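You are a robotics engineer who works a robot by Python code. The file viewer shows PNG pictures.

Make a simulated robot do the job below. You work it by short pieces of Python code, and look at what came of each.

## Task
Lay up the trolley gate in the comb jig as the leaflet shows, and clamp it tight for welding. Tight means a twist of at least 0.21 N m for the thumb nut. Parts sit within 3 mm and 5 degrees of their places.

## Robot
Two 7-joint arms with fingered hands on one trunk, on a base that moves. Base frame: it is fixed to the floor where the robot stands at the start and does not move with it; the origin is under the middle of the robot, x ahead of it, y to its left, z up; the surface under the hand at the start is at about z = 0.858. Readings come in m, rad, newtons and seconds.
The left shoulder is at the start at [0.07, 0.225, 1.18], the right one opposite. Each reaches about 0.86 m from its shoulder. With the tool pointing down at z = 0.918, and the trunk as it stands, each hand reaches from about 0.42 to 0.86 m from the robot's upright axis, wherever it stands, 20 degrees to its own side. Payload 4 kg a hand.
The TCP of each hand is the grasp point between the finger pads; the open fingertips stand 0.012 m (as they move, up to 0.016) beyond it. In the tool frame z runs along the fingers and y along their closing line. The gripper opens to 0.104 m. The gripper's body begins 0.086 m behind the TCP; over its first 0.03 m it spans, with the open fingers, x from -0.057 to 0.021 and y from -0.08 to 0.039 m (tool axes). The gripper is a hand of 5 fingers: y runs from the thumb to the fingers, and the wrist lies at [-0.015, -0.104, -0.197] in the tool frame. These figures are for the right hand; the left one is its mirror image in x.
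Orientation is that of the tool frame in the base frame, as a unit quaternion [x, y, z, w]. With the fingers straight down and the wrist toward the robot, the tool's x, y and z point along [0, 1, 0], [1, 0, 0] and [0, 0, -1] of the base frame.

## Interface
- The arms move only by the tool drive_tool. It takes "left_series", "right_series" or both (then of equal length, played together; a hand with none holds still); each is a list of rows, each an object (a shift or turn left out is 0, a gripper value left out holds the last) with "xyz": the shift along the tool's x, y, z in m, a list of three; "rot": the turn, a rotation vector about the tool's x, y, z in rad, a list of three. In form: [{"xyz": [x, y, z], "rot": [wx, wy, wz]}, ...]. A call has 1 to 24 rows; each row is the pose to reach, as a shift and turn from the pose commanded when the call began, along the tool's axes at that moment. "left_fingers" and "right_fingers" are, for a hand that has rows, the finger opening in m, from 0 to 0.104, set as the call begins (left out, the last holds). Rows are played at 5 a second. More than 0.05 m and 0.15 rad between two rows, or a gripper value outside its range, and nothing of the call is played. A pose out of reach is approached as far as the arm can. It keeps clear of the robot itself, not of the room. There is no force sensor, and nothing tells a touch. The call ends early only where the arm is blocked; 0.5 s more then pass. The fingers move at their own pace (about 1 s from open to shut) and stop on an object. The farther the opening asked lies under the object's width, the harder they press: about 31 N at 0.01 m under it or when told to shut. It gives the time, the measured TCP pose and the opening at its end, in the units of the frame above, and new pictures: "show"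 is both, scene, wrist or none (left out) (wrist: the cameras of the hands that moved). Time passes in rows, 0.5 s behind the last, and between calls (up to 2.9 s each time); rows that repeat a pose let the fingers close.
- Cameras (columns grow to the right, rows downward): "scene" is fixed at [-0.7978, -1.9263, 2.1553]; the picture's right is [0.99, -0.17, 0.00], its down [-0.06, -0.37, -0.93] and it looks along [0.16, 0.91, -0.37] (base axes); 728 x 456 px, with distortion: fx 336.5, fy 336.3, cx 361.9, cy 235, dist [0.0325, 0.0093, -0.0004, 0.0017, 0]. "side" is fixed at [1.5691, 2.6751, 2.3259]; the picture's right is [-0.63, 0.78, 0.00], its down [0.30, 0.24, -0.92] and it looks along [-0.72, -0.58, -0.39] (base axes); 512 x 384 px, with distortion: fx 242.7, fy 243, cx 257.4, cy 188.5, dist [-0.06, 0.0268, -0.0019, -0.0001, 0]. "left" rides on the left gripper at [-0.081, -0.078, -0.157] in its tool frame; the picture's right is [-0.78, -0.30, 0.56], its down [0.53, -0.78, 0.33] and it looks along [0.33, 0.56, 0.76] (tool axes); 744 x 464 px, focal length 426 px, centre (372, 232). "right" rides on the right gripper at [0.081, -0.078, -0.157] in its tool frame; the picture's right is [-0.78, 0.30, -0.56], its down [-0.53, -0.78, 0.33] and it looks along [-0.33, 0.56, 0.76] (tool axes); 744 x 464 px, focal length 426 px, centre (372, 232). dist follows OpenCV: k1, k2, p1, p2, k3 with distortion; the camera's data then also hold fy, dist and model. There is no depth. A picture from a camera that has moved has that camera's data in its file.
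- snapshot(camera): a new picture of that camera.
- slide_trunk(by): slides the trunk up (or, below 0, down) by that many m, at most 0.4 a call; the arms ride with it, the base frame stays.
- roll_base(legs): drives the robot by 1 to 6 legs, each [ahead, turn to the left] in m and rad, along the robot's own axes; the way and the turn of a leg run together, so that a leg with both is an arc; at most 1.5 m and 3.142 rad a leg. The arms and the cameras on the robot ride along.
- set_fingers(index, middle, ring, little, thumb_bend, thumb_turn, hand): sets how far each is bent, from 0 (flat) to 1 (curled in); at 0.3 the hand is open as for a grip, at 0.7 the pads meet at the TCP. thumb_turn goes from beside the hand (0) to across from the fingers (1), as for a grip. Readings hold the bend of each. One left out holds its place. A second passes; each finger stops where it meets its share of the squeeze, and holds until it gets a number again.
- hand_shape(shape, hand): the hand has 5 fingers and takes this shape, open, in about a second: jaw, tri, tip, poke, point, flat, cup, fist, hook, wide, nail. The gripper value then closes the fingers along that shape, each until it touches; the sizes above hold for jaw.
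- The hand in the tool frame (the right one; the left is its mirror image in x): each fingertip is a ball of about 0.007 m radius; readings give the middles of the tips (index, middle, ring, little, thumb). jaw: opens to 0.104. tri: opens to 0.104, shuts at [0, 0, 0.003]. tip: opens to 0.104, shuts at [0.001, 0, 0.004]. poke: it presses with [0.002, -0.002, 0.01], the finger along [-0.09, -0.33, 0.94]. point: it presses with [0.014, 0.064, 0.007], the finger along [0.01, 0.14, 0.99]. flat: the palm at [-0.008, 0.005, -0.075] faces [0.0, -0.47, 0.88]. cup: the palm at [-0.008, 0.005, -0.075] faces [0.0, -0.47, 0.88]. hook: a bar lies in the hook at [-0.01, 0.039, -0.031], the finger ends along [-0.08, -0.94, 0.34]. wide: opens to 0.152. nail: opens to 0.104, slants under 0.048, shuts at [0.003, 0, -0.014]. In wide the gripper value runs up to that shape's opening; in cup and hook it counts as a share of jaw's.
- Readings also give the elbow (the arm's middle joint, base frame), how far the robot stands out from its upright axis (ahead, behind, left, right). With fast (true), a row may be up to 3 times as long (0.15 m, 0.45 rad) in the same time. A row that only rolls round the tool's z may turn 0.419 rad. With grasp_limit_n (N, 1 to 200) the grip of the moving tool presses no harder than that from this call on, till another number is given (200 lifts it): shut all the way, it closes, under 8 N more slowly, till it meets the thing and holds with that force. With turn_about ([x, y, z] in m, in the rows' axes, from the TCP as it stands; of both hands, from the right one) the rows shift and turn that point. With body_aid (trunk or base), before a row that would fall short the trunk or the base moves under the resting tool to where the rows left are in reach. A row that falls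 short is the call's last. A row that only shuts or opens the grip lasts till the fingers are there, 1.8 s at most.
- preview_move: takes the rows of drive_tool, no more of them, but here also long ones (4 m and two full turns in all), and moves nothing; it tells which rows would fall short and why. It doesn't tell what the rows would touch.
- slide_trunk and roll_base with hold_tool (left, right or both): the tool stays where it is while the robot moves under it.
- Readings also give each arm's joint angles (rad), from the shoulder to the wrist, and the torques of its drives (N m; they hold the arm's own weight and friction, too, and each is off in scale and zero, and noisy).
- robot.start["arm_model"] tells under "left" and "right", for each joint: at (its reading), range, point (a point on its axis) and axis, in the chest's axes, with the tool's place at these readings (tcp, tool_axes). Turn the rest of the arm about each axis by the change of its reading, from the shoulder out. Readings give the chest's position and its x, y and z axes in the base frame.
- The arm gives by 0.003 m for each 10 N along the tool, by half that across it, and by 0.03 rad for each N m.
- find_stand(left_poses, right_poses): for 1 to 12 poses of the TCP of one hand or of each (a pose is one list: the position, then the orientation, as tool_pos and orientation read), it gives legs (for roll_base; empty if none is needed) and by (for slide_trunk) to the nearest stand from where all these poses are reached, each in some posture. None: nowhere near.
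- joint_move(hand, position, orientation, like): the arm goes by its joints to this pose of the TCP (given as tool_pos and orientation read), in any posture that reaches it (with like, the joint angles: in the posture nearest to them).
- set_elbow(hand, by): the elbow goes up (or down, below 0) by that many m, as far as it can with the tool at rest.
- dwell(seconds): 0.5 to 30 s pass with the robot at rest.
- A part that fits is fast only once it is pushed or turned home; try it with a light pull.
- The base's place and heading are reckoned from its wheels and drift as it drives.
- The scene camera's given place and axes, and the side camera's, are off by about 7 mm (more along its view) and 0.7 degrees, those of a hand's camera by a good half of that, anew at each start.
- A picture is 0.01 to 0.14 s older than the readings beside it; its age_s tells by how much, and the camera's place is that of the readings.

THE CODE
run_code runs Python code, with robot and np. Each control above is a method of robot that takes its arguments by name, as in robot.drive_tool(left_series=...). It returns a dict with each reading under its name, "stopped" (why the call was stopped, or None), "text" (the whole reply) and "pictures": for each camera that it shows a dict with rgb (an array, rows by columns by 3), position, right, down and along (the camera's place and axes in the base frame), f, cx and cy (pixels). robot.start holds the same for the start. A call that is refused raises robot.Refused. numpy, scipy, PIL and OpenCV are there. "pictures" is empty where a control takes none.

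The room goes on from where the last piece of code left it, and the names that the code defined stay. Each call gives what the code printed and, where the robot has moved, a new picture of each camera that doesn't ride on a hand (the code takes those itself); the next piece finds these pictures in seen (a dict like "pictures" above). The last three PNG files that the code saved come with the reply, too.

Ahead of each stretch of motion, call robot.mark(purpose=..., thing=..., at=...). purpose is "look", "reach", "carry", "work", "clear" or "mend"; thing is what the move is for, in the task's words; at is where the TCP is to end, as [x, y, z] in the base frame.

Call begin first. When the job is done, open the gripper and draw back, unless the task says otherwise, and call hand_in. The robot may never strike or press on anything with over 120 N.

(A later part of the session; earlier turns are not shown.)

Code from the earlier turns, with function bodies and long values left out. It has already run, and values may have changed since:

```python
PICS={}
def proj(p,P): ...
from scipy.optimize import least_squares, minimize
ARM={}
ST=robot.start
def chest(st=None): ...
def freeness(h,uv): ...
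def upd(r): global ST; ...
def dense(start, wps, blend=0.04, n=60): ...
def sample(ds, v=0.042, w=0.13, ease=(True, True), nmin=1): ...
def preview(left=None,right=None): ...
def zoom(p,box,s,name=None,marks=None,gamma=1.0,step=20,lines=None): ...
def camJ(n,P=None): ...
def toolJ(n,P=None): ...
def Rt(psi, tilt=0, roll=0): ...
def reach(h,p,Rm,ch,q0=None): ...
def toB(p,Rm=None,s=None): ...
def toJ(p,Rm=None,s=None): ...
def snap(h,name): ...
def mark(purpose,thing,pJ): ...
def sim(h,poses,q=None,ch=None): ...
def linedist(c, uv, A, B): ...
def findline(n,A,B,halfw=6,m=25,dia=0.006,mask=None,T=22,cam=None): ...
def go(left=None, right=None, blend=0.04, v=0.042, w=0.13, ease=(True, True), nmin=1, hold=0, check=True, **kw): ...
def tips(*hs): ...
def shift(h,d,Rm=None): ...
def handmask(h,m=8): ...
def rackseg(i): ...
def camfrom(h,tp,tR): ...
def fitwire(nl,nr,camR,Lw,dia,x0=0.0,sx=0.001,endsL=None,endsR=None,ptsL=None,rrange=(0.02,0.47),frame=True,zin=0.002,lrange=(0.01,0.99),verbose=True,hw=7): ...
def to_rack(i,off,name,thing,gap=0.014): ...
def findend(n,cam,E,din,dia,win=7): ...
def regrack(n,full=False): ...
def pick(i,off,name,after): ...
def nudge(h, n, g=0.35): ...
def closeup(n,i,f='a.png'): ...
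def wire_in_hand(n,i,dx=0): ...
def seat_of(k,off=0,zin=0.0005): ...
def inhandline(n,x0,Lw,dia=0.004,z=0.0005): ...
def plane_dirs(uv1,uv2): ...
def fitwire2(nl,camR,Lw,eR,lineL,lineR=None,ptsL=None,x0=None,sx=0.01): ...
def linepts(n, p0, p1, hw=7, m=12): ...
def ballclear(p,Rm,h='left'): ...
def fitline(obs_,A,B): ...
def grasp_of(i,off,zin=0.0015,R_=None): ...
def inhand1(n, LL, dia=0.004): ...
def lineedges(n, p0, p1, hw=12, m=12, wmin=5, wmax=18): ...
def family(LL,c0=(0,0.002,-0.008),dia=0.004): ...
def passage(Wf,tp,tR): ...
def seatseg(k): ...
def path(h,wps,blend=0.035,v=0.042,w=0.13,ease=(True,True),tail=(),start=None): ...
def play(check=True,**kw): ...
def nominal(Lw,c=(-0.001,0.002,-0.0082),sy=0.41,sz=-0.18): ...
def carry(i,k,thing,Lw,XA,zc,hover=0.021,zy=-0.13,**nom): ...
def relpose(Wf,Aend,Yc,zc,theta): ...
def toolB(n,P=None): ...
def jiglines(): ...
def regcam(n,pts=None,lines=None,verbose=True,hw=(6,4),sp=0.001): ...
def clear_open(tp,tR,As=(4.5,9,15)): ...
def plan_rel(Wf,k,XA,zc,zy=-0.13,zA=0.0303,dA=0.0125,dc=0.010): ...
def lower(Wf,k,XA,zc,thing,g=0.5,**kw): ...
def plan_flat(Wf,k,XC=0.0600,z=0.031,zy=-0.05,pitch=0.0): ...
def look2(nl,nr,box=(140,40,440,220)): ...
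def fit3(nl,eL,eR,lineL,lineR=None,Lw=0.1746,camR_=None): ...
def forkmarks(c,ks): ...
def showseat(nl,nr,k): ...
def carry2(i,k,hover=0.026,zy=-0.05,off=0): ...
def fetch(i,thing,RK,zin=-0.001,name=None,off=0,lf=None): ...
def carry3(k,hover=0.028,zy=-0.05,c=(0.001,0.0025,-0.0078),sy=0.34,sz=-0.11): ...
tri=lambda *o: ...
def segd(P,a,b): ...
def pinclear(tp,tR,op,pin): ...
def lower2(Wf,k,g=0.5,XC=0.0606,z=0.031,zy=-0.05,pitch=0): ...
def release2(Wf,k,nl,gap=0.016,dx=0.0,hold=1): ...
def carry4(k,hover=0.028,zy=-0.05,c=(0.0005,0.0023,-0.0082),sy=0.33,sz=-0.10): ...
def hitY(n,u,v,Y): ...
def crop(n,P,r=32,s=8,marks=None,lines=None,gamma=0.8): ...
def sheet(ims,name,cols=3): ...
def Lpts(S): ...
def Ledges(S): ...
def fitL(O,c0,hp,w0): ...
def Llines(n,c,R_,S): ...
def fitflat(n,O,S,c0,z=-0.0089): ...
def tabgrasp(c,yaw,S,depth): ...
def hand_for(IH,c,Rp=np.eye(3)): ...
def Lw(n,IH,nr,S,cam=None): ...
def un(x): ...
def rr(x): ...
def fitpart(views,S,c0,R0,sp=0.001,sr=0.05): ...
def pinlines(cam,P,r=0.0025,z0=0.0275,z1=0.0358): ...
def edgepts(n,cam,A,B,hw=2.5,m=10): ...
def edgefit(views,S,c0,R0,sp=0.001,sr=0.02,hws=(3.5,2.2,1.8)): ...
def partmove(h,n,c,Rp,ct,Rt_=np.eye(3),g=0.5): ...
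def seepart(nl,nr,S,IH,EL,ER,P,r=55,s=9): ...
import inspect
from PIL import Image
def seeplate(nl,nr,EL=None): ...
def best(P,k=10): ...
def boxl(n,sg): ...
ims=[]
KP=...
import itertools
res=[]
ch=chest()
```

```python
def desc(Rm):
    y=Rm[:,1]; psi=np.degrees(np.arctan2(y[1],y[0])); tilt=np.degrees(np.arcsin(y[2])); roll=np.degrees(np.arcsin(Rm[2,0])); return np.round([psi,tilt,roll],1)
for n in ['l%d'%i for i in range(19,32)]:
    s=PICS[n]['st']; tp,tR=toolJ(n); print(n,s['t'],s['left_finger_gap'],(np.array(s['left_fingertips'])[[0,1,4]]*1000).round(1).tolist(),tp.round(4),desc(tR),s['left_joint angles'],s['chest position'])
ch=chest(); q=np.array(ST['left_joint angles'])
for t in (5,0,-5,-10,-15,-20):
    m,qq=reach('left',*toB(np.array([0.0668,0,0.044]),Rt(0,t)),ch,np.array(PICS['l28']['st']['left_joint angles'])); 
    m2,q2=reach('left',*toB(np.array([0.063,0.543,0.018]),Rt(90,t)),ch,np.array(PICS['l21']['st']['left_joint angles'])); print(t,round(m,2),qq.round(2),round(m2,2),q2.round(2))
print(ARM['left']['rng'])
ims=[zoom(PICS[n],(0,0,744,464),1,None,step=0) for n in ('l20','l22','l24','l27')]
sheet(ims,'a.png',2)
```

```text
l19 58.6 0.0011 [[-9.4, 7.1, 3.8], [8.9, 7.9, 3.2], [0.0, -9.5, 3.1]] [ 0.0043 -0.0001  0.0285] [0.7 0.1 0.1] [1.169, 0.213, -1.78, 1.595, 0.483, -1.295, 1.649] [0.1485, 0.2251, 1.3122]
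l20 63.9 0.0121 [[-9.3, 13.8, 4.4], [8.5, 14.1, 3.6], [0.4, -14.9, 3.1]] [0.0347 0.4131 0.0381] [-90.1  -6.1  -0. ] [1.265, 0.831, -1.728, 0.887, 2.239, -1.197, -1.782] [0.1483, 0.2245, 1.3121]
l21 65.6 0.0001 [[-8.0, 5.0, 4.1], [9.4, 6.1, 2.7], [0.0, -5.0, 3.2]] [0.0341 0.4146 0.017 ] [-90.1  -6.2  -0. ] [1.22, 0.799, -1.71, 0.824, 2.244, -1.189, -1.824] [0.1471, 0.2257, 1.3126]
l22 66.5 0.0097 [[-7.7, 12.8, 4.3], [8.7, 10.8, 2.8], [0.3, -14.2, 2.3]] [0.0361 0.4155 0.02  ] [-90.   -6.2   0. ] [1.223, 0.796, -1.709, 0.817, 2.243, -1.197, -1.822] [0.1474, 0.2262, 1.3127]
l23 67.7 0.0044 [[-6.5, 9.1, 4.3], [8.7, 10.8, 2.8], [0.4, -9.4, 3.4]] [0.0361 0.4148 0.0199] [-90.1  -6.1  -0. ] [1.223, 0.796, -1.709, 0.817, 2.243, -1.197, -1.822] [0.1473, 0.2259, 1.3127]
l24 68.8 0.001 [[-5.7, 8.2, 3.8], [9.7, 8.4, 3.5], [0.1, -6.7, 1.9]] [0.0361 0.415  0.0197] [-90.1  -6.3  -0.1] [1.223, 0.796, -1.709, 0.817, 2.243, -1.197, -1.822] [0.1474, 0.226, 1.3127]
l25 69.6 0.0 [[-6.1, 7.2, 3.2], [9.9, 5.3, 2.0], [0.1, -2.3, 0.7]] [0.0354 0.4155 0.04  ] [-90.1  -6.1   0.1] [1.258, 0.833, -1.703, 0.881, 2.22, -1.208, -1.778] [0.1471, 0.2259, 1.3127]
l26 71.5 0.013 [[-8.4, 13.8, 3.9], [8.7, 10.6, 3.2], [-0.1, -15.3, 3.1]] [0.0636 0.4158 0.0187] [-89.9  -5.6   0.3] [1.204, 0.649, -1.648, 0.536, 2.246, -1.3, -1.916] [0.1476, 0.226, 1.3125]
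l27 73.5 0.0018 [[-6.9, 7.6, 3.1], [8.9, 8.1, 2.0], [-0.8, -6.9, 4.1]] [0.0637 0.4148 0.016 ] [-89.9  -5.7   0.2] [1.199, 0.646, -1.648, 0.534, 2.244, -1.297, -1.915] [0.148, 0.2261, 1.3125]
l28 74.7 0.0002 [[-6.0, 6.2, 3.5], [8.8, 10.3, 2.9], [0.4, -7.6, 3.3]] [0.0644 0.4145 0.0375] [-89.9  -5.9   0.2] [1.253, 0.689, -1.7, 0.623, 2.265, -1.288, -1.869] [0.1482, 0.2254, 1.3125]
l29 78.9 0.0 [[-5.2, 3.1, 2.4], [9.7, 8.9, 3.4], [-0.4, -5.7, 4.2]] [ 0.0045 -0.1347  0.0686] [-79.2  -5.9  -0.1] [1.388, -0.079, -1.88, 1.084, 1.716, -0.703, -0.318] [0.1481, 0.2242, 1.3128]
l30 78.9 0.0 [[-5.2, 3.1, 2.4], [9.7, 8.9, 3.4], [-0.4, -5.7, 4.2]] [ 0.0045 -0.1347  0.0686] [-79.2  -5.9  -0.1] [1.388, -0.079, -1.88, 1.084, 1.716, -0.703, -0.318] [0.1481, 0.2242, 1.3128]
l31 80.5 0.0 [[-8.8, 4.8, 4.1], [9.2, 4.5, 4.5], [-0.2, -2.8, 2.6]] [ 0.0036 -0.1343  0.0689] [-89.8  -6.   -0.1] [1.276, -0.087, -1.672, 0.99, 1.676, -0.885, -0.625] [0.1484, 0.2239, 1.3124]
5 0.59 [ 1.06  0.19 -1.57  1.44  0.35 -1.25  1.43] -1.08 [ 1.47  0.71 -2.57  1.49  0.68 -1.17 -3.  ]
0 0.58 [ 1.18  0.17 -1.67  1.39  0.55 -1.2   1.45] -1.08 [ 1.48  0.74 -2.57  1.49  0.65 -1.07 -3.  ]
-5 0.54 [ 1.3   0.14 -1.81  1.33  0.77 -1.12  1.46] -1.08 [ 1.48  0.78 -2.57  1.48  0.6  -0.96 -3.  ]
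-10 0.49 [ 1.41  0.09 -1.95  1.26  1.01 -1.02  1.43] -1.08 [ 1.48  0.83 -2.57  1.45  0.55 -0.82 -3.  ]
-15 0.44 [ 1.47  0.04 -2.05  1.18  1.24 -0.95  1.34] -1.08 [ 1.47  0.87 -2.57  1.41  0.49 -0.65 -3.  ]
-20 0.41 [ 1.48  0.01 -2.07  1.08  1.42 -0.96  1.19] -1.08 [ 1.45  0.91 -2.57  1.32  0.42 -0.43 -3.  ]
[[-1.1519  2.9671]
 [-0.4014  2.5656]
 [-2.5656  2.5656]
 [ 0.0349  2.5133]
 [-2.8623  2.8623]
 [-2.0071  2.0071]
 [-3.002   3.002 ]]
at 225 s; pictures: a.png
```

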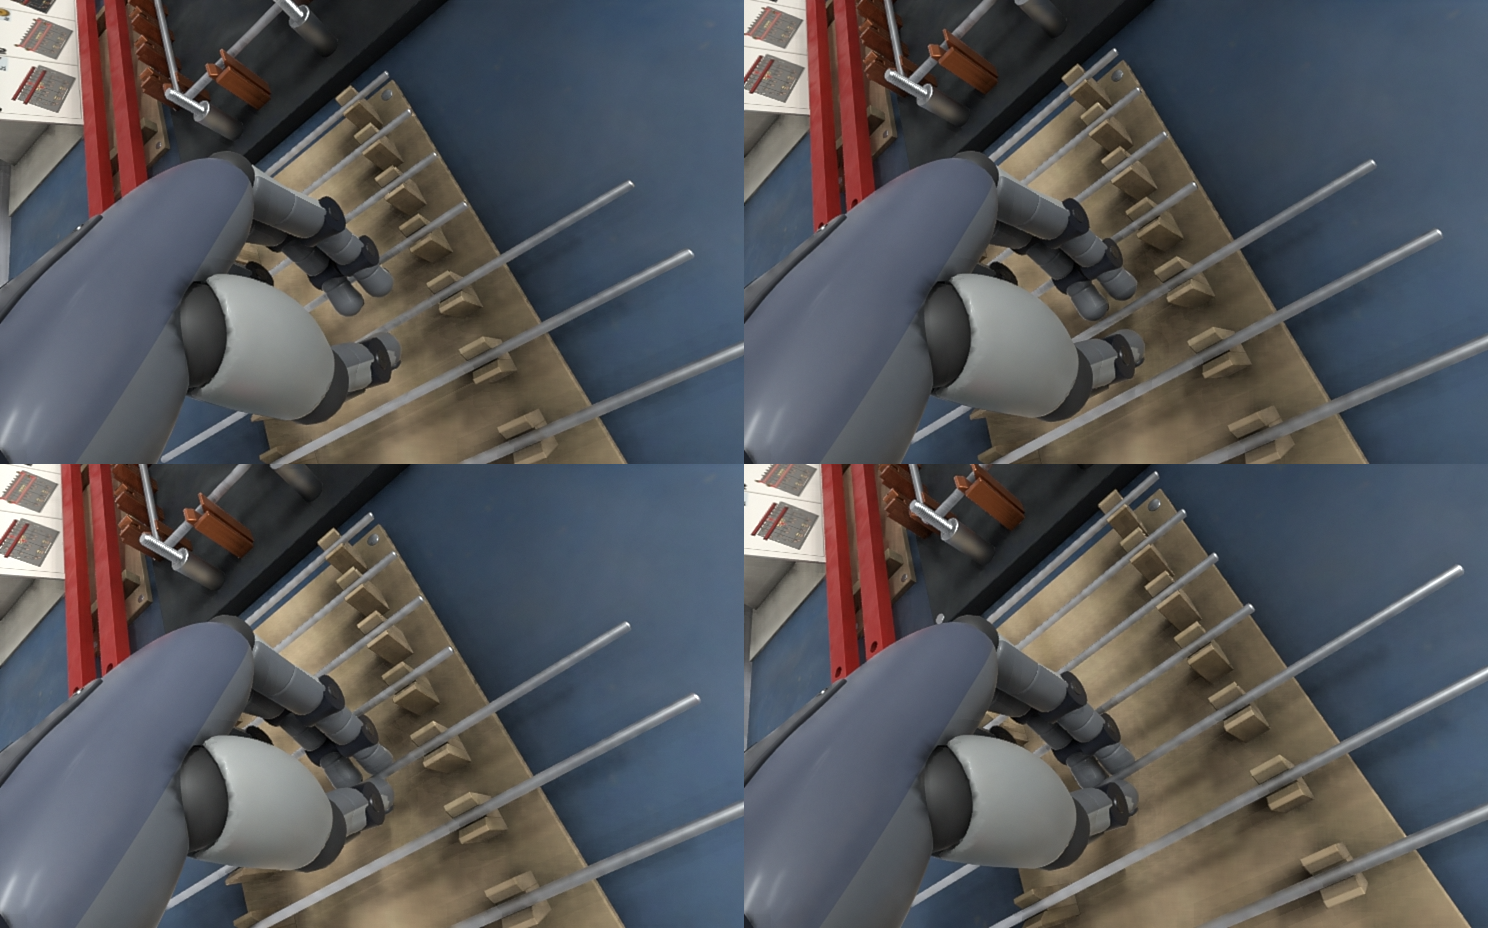

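```python
for n in ['l%d'%i for i in range(14,20)]:
    s=PICS[n]['st']; tp,tR=toolJ(n); print(n,s['t'],s['left_finger_gap'],(np.array(s['left_fingertips'])[[0,1,4]]*1000).round(1).tolist(),tp.round(4),desc(tR),s['left_joint angles'],s['chest position'])
print(ST['left_joint angles'],ST['right_joint angles'],rackseg(8))
ims=[zoom(PICS[n],(0,0,744,464),1,None,step=0) for n in ('l15','l16','l17','l18')]
sheet(ims,'a.png',2)
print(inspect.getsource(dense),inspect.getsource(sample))
```

```text
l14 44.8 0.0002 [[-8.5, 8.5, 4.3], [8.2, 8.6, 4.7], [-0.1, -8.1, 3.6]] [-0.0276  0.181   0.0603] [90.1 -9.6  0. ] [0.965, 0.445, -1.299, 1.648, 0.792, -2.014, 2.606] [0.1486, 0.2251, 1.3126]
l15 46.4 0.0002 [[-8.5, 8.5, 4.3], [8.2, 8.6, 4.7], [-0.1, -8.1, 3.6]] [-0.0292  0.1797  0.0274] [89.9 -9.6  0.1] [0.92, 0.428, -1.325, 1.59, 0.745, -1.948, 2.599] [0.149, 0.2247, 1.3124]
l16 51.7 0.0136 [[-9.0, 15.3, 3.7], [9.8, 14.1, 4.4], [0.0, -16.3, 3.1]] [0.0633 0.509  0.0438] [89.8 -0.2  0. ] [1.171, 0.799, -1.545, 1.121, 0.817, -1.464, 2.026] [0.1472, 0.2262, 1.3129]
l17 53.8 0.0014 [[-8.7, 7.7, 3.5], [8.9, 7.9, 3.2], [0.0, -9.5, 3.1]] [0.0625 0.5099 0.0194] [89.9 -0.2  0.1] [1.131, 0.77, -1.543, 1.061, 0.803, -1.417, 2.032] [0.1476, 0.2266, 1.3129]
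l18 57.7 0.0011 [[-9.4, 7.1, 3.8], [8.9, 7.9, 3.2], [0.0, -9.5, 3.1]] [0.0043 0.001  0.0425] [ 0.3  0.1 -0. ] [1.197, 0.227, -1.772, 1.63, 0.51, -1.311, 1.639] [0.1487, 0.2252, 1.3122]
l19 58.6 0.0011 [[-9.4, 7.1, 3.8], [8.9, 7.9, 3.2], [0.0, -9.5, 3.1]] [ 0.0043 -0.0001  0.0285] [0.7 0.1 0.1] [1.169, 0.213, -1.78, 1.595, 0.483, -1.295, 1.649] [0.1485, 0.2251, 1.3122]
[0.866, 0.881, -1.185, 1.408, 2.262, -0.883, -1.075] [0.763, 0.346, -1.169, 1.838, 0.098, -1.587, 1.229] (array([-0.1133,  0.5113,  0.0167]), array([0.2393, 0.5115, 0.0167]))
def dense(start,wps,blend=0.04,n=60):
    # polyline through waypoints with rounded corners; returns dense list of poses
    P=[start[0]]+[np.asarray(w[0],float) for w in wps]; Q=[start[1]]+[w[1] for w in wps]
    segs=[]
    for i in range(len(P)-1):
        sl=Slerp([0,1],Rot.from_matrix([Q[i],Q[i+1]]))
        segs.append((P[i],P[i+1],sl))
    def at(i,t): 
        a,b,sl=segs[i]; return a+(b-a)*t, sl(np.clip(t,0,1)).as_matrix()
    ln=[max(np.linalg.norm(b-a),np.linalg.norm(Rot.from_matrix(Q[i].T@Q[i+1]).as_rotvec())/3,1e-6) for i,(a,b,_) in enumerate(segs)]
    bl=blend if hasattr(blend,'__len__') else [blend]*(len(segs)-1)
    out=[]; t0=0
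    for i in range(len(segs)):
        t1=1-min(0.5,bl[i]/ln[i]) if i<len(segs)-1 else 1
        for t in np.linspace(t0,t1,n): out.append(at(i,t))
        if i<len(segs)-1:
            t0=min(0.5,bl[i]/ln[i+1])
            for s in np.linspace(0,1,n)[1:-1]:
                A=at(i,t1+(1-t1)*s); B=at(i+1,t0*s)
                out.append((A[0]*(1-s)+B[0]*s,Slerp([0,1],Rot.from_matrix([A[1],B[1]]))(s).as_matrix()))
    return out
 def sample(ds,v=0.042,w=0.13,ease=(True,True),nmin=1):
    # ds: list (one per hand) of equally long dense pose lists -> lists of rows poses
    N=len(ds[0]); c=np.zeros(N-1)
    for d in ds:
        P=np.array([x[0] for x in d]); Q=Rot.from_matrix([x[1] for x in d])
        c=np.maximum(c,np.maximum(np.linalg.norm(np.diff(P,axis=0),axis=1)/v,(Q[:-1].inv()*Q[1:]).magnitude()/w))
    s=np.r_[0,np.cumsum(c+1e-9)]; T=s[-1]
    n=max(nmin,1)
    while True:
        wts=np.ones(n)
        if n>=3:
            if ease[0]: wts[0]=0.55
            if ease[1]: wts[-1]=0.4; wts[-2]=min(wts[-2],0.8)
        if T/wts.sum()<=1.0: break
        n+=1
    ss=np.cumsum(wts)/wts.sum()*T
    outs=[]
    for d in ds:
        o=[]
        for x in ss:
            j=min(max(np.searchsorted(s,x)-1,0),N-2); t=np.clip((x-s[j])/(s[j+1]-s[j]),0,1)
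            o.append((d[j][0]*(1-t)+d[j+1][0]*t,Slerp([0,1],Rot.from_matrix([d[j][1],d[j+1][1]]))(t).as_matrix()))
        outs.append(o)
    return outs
at 225 s; pictures: a.png
```

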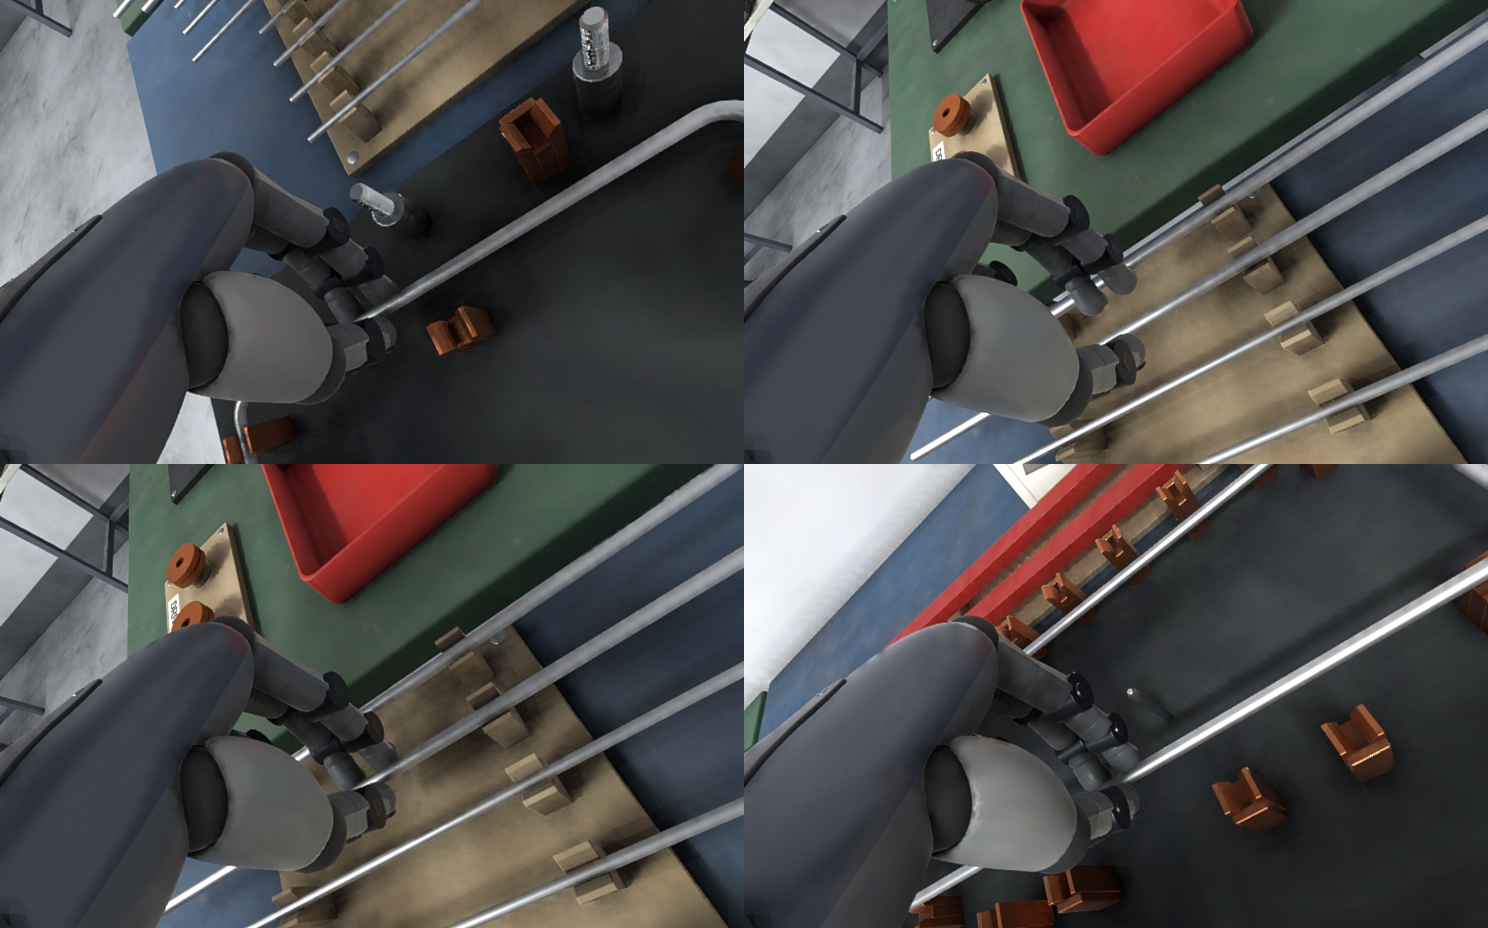

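```python
for p,a in [((0.06,-0.31,0.09),(10,8,0)),((0.06,-0.30,0.09),(20,10,10)),((0.07,-0.29,0.09),(30,10,10)),((0.08,-0.28,0.09),(30,10,20)),((0.09,-0.28,0.09),(45,10,10))]:
    c=camfrom('right',np.array(p),Rt(*a)); print(p,a,c['position'].round(3),reach('right',*toB(np.array(p),Rt(*a)),ch,np.array(ST['right_joint angles']))[0].round(2))
    print('   ',{k:(proj(c,np.array(P)).round().astype(int).tolist(),int(freeness('right',proj(c,np.array(P))))) for k,P in KP.items() if k not in('s1L','s2L')})
A9,B9=rackseg(9); C9=(A9+B9)/2
RP=Rt(90,0); g9=C9-RP@[0,-0.0005,0.0018]; print(g9)
L=path('left',[(np.array([0.02,0.32,0.11]),Rt(-5,8,-8)),(np.array([0.06,0.52,0.09]),Rt(80,0)),(g9+[0,0,0.022],RP)],blend=0.05,w=0.14)
print(len(L),sim('left',L)); print(preview(left=L))
```

```text
(0.06, -0.31, 0.09) (10, 8, 0) [-0.05  -0.245  0.235] 0.74
    {'forkR': ([162, 216], 161), 'forkL': ([-1140, -811], -1952), 's1R': ([59, 308], 59), 's2R': ([221, 168], 157), 'mid': ([-311, -166], -478), 'b1R': ([282, 120], 119), 'b2R': ([311, 94], 93), 'b1C': ([35, -106], -106)}
(0.06, -0.3, 0.09) (20, 10, 10) [-0.056 -0.285  0.244] 0.89
    {'forkR': ([212, 237], 131), 'forkL': ([-296, -240], -536), 's1R': ([109, 299], 108), 's2R': ([266, 198], 102), 'mid': ([-55, -20], -75), 'b1R': ([337, 167], 67), 'b2R': ([368, 146], 69), 'b1C': ([158, 4], 4)}
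(0.07, -0.29, 0.09) (30, 10, 10) [-0.047 -0.295  0.244] 1.01
    {'forkR': ([231, 247], 110), 'forkL': ([-108, -192], -301), 's1R': ([117, 292], 116), 's2R': ([289, 215], 74), 'mid': ([38, -10], -10), 'b1R': ([370, 195], 26), 'b2R': ([404, 178], 26), 'b1C': ([224, 27], 27)}
(0.08, -0.28, 0.09) (30, 10, 20) [-0.023 -0.312  0.25 ] 0.85
    {'forkR': ([241, 284], 94), 'forkL': ([-49, -67], -116), 's1R': ([121, 339], 121), 's2R': ([296, 246], 52), 'mid': ([64, 65], 63), 'b1R': ([390, 217], -2), 'b2R': ([426, 196], 1), 'b1C': ([239, 73], 72)}
(0.09, -0.28, 0.09) (45, 10, 10) [-0.022 -0.315  0.244] 0.86
    {'forkR': ([236, 257], 104), 'forkL': ([72, -139], -139), 's1R': ([103, 273], 102), 's2R': ([300, 236], 53), 'mid': ([135, 5], 5), 'b1R': ([400, 237], -24), 'b2R': ([441, 228], -33), 'b1C': ([296, 61], 60)}
[0.063  0.5436 0.0185]
21 (array([0.69, 0.81, 0.87, 0.8 , 0.73, 0.68, 0.63, 0.6 , 0.6 , 0.61, 0.63, 0.66, 0.7 , 0.74, 0.66, 0.58, 0.51, 0.46, 0.43, 0.45, 0.48]), array([ 0.9 ,  0.76, -1.  ,  1.05,  0.49, -1.53,  1.8 ]))
every row is in reach
left fingertips at the last pose, as now bent (base frame): [[0.849, 0.595, 0.92], [0.833, 0.58, 0.954], [0.816, 0.581, 0.962], [0.806, 0.584, 0.969], [0.842, 0.567, 0.922]]
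at 225 s; pictures: scene, side
```

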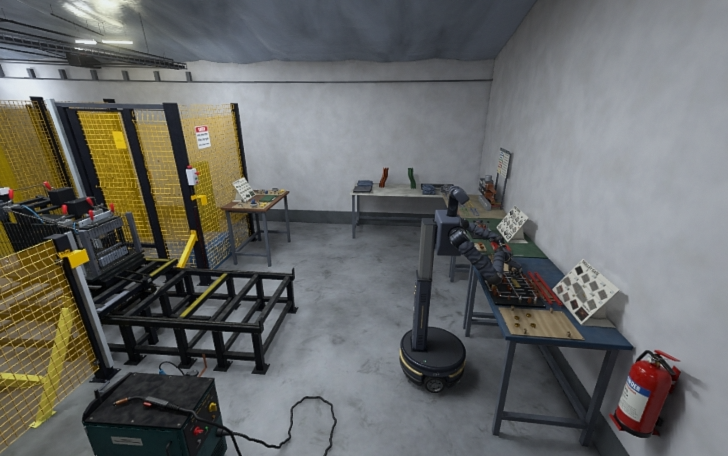

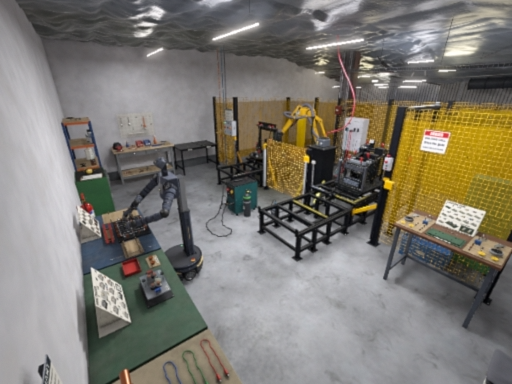

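```python
mark('reach','top rod',g9)
r=upd(robot.hand_shape(shape='tri',hand='left'))
Rr=path('right',[(np.array([0.045,-0.15,0.105]),Rt(3,6,0)),(np.array([0.07,-0.30,0.088]),Rt(10,8,3))],v=0.03)
play(left=L,right=Rr,lf=0.016)
snap('left','l91'); snap('right','r79')
cl=camJ('l91'); print(toolJ('l91')[0]); tips('left')
zoom(PICS['l91'],(0,0,744,464),2,'a.png',lines=[proj(cl,np.linspace(A9,B9,9))],step=50)
Image.fromarray(PICS['r79']['rgb']).resize((1488,928),Image.LANCZOS).save('b.png')
```

```text
left t 231.8 pos [0.8437 0.5816 0.9079] err mm [ 1.9 -0.8  0.9] rot err [-0.002  0.    -0.004] gap 0.0149 q [1.016, 0.794, -1.237, 1.035, 0.646, -1.47, 1.869] stopped None
right t 231.8 pos [ 0.6297 -0.2337  0.953 ] err mm [-1.2  0.7 -1.5] rot err [-0.007  0.003  0.003] gap 0.0118 q [0.698, 1.129, -1.016, 1.723, 0.81, -0.649, 0.616] stopped None
[0.0644 0.5434 0.041 ]
left 0.0149 [[-8.5, 15.3, 4.0], [7.5, 15.3, 4.2], [-0.3, -16.3, 2.8]] [0.64, 0.64, 0.95, 0.96, 0.65, 1.0]
at 232 s; pictures: scene, side, a.png, b.png
```

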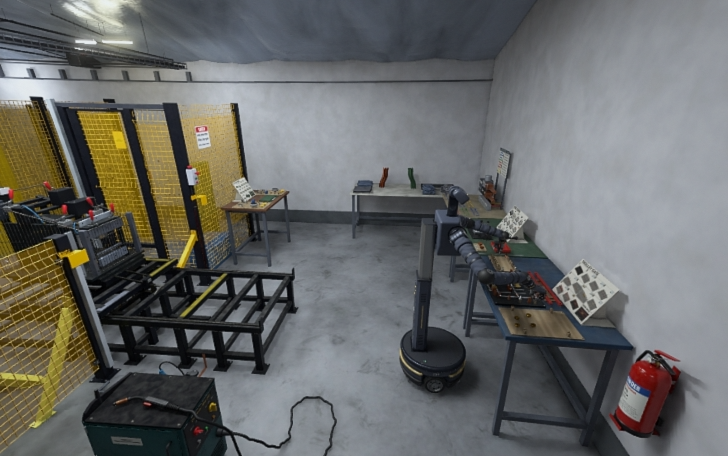

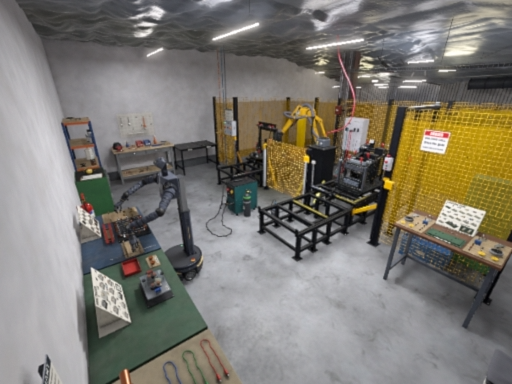

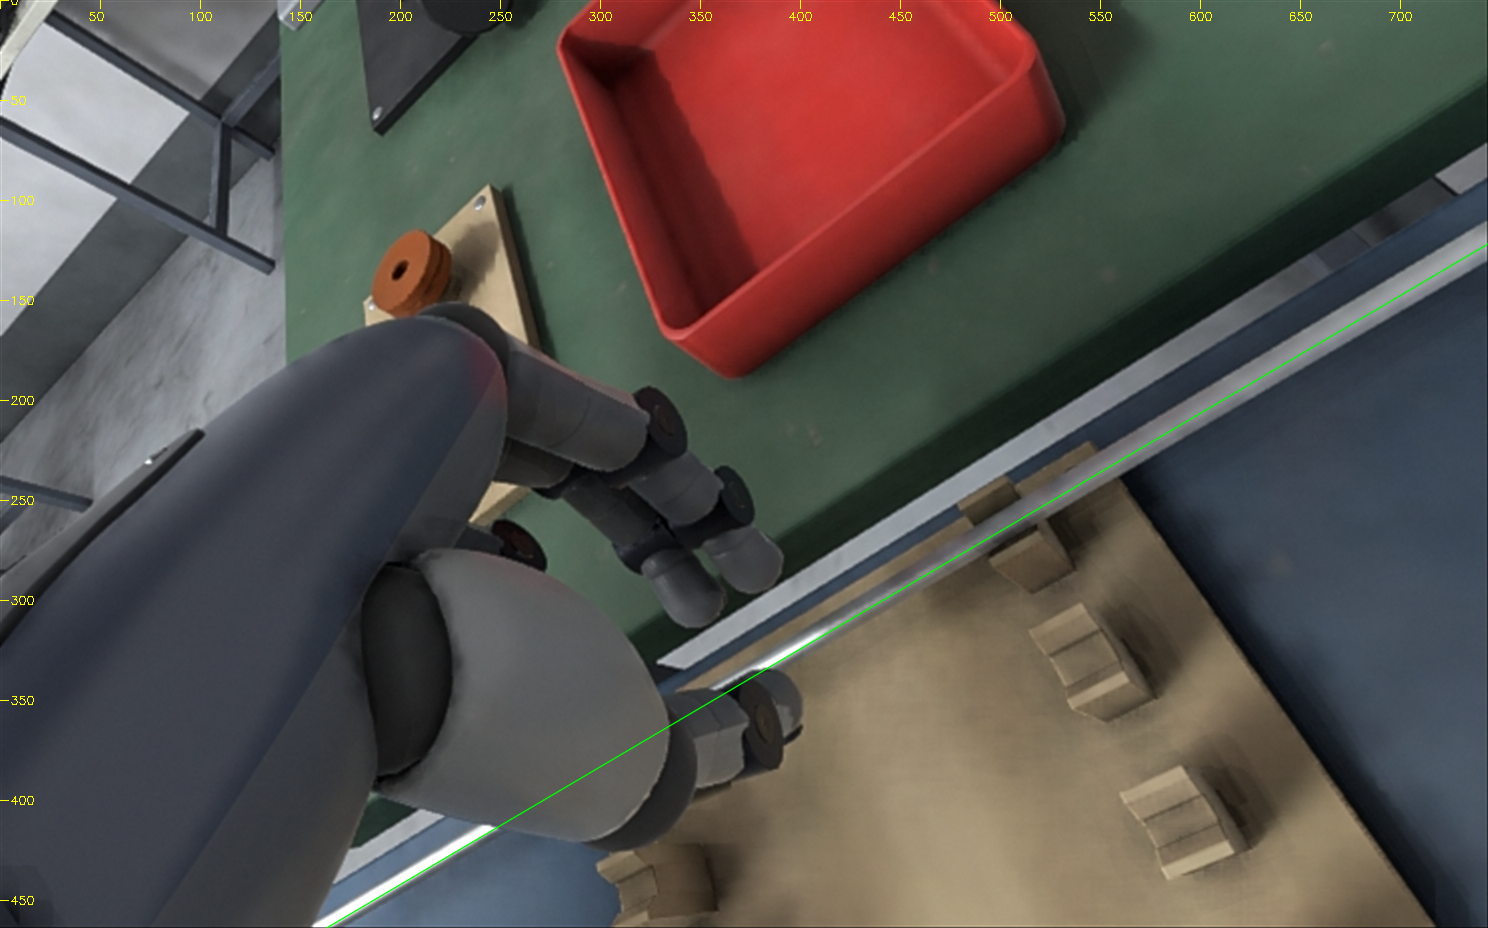

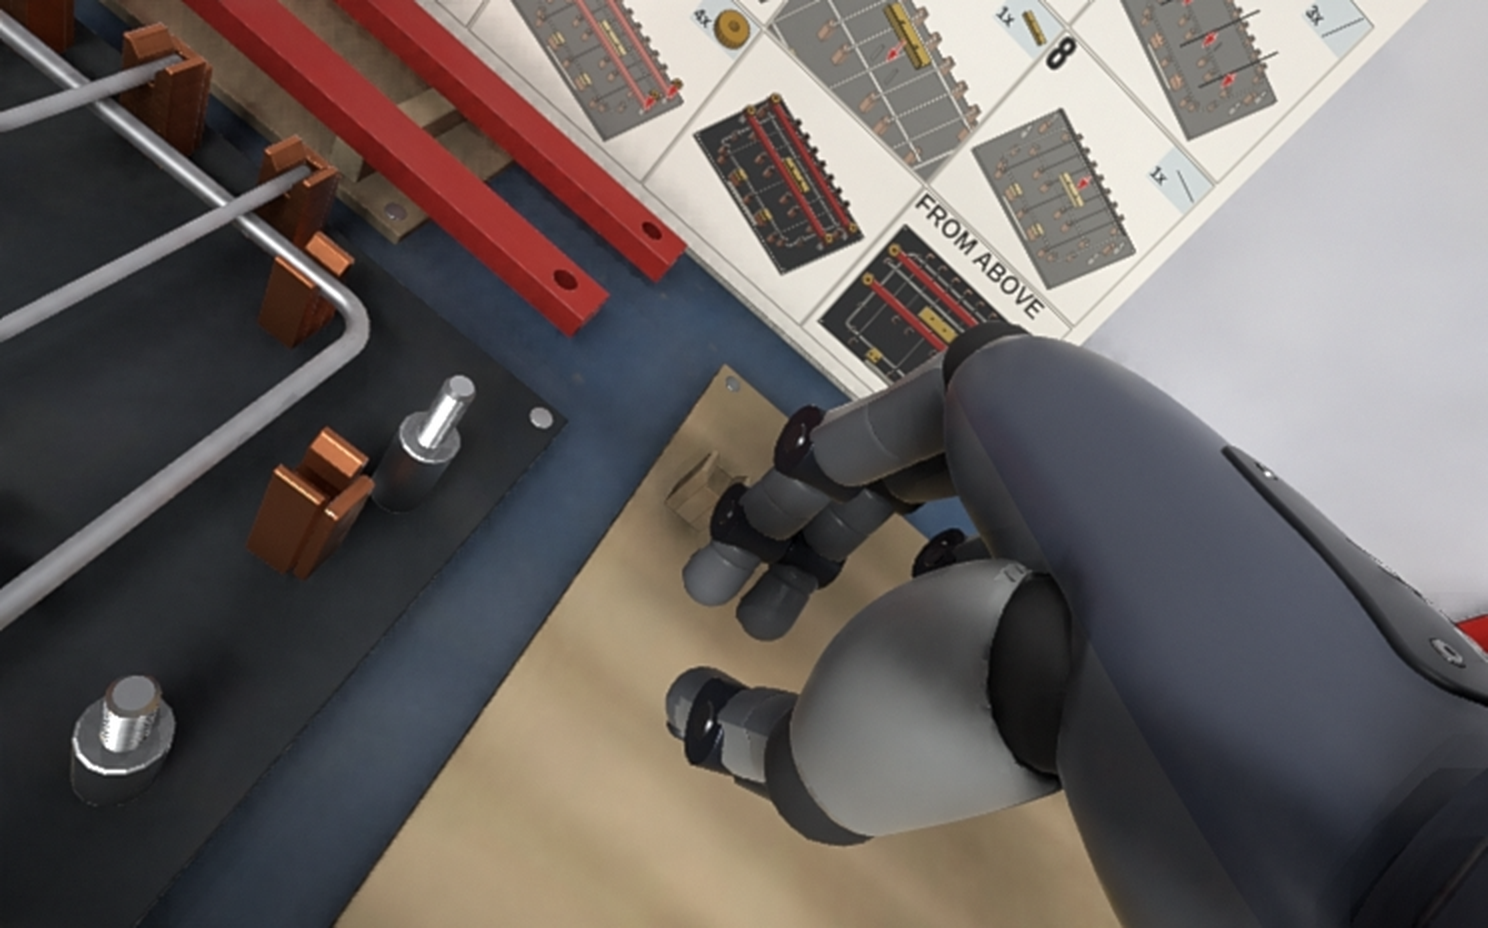

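```python
def rodoff(n,A,B,z=None):
    uv=findline(n,A,B,halfw=6,m=60,mask=handmask('left',10)); c=camJ(n)
    s=least_squares(lambda x: linedist(c,uv,A+[0,x[0],0],B+[0,x[1],0]),[0,0],loss='soft_l1',f_scale=0.4,x_scale=0.001)
    print(n,len(uv),s.x*1000,np.median(abs(s.fun)).round(2)); return s.x
for n in ('l16','l17'): rodoff(n,A9,B9)
dy=rodoff('l91',A9,B9)
g9=C9+[0,dy.mean(),0]-RP@[0,-0.0005,0.0018]; print(g9)
nudge('left','l91',0.4)
go(left=[(g9,RP)],v=0.009,nmin=3)
snap('left','l92'); print(toolJ('l92')[0]); dy2=rodoff('l92',A9,B9)
tp,tR=toolJ('l92'); print('rod in hand',tR.T@(C9+[0,dy2.mean(),0]-tp)*1000); tips('left')
zoom(PICS['l92'],(280,200,560,400),4,'a.png',lines=[proj(camJ('l92'),np.linspace(A9+[0,dy2[0],0],B9+[0,dy2[1],0],9))],step=20)
```

```text
l16 23 [ 5.7103 -1.6344] 0.71
l17 20 [ 3.7244 -1.7002] 0.78
l91 27 [0.431  0.6881] 0.12
[0.063  0.5441 0.0185]
left t 233.0 pos [0.8433 0.5841 0.885 ] err mm [ 1.3  1.2 -0. ] rot err [-0.002 -0.002  0.006] gap 0.0149 q [0.986, 0.763, -1.237, 0.972, 0.632, -1.422, 1.876] stopped None
[0.064  0.5452 0.0178]
l92 23 [-0.5429  0.9565] 0.07
rod in hand [ 1.0134 -1.9262  1.1067]
left 0.0149 [[-8.5, 15.3, 4.0], [7.5, 15.3, 4.2], [-0.3, -16.3, 2.8]] [0.64, 0.64, 0.95, 0.96, 0.65, 1.0]
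at 233 s; pictures: scene, side, a.png
```

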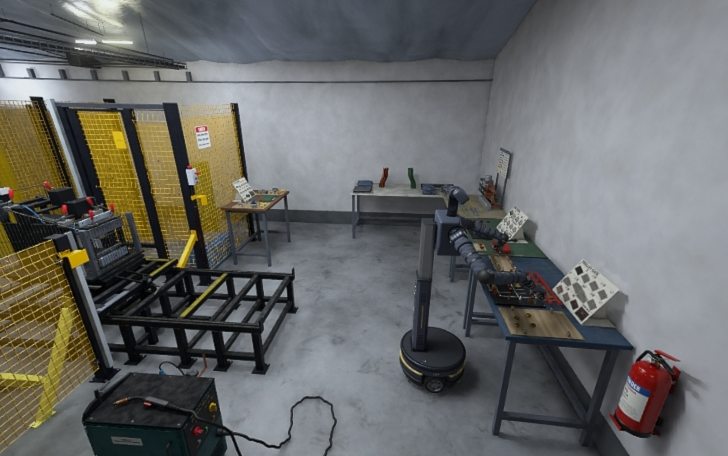

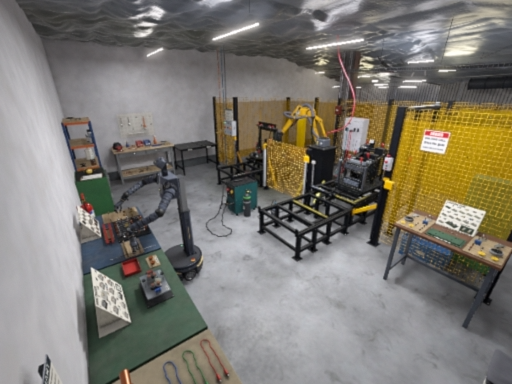

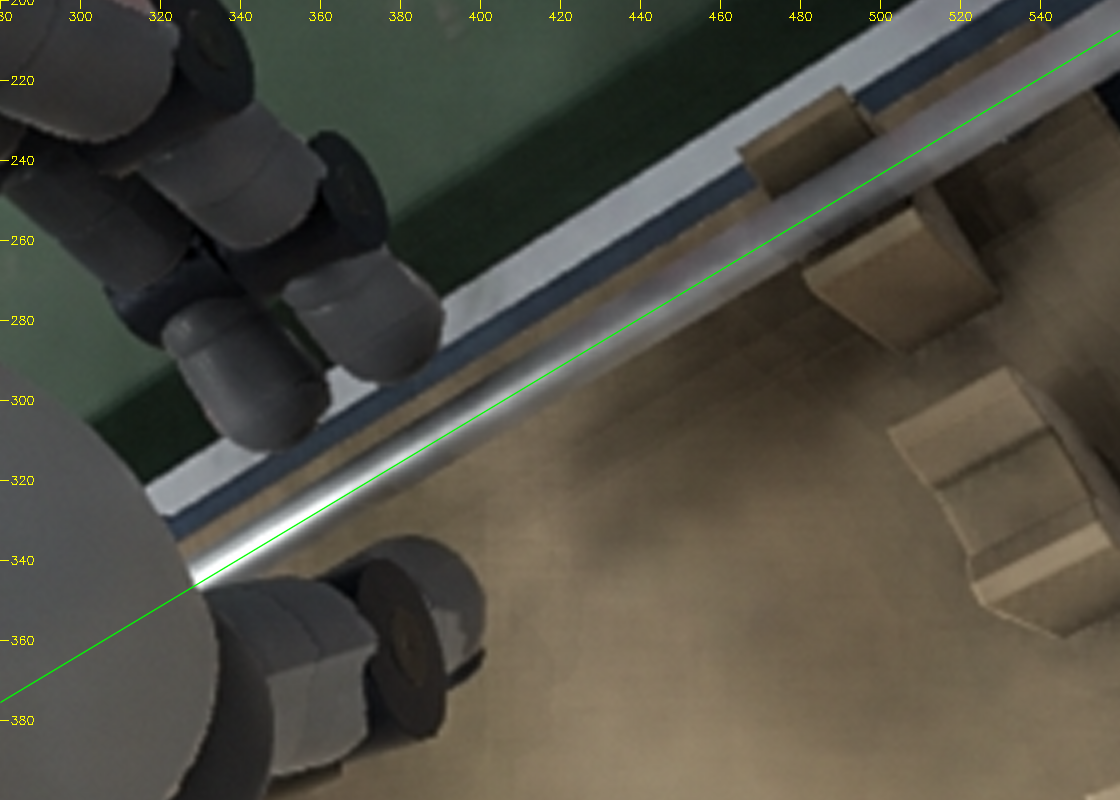

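```python
p,Rm=shift('left',[-0.0006,-0.001,0.0009])
play(left=[toB(p,Rm)]*6,lf=0.0,grasp_limit_n=7)
snap('left','l93'); tips('left'); tp,tR=toolJ('l93'); print(tp)
mark('carry','top rod',np.array([0.0668,0,0.041]))
go(left=[shift('left',[0,0,0.02])],v=0.007,nmin=3)
snap('left','l94'); tips('left')
Wf=fitwire('l94',None,None,0.4206,0.006,x0=0.0005,frame=False)
sheet([zoom(PICS[n],(280,200,560,400),3,None,step=20) for n in ('l93','l94')],'a.png',2)
zoom(PICS['l94'],(0,0,744,464),2,'b.png',lines=[proj(Wf['cl'],np.linspace(Wf['A'],Wf['B'],9))],step=50)
```

```text
left t 234.7 pos [0.8426 0.5813 0.8852] err mm [ 1.5 -0.8 -0.7] rot err [-0.002  0.     0.004] gap 0.0029 q [0.988, 0.763, -1.237, 0.974, 0.632, -1.426, 1.876] stopped None
left 0.0029 [[-9.5, 7.7, 4.3], [9.4, 8.1, 4.1], [0.1, -8.7, 3.6]] [0.69, 0.69, 0.99, 1.0, 0.69, 1.0]
[0.0635 0.5435 0.019 ]
left t 236.1 pos [0.8416 0.5827 0.9057] err mm [ 0.5  0.6 -0.2] rot err [-0.002 -0.002  0.006] gap 0.0034 q [1.004, 0.796, -1.223, 1.038, 0.637, -1.477, 1.873] stopped None
left 0.0034 [[-8.6, 9.1, 2.9], [9.4, 8.1, 4.1], [0.1, -8.7, 3.6]] [0.7, 0.69, 1.0, 1.0, 0.69, 1.0]
n 15 0 [] res L 0.51 R None cost 9.7
hand corr [ 0.  0.  0. -0.  0. -0.] in hand [ 0.5  2.5  1.5 -2.   1. ]
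A [271.8 547.9  37.7] B [-148.8  544.7   37.2] C [ 61.5 546.3  37.5] sd [1.3 3.  5.9 1.3 3.  5.9]
at 236 s; pictures: scene, side, a.png, b.png
```

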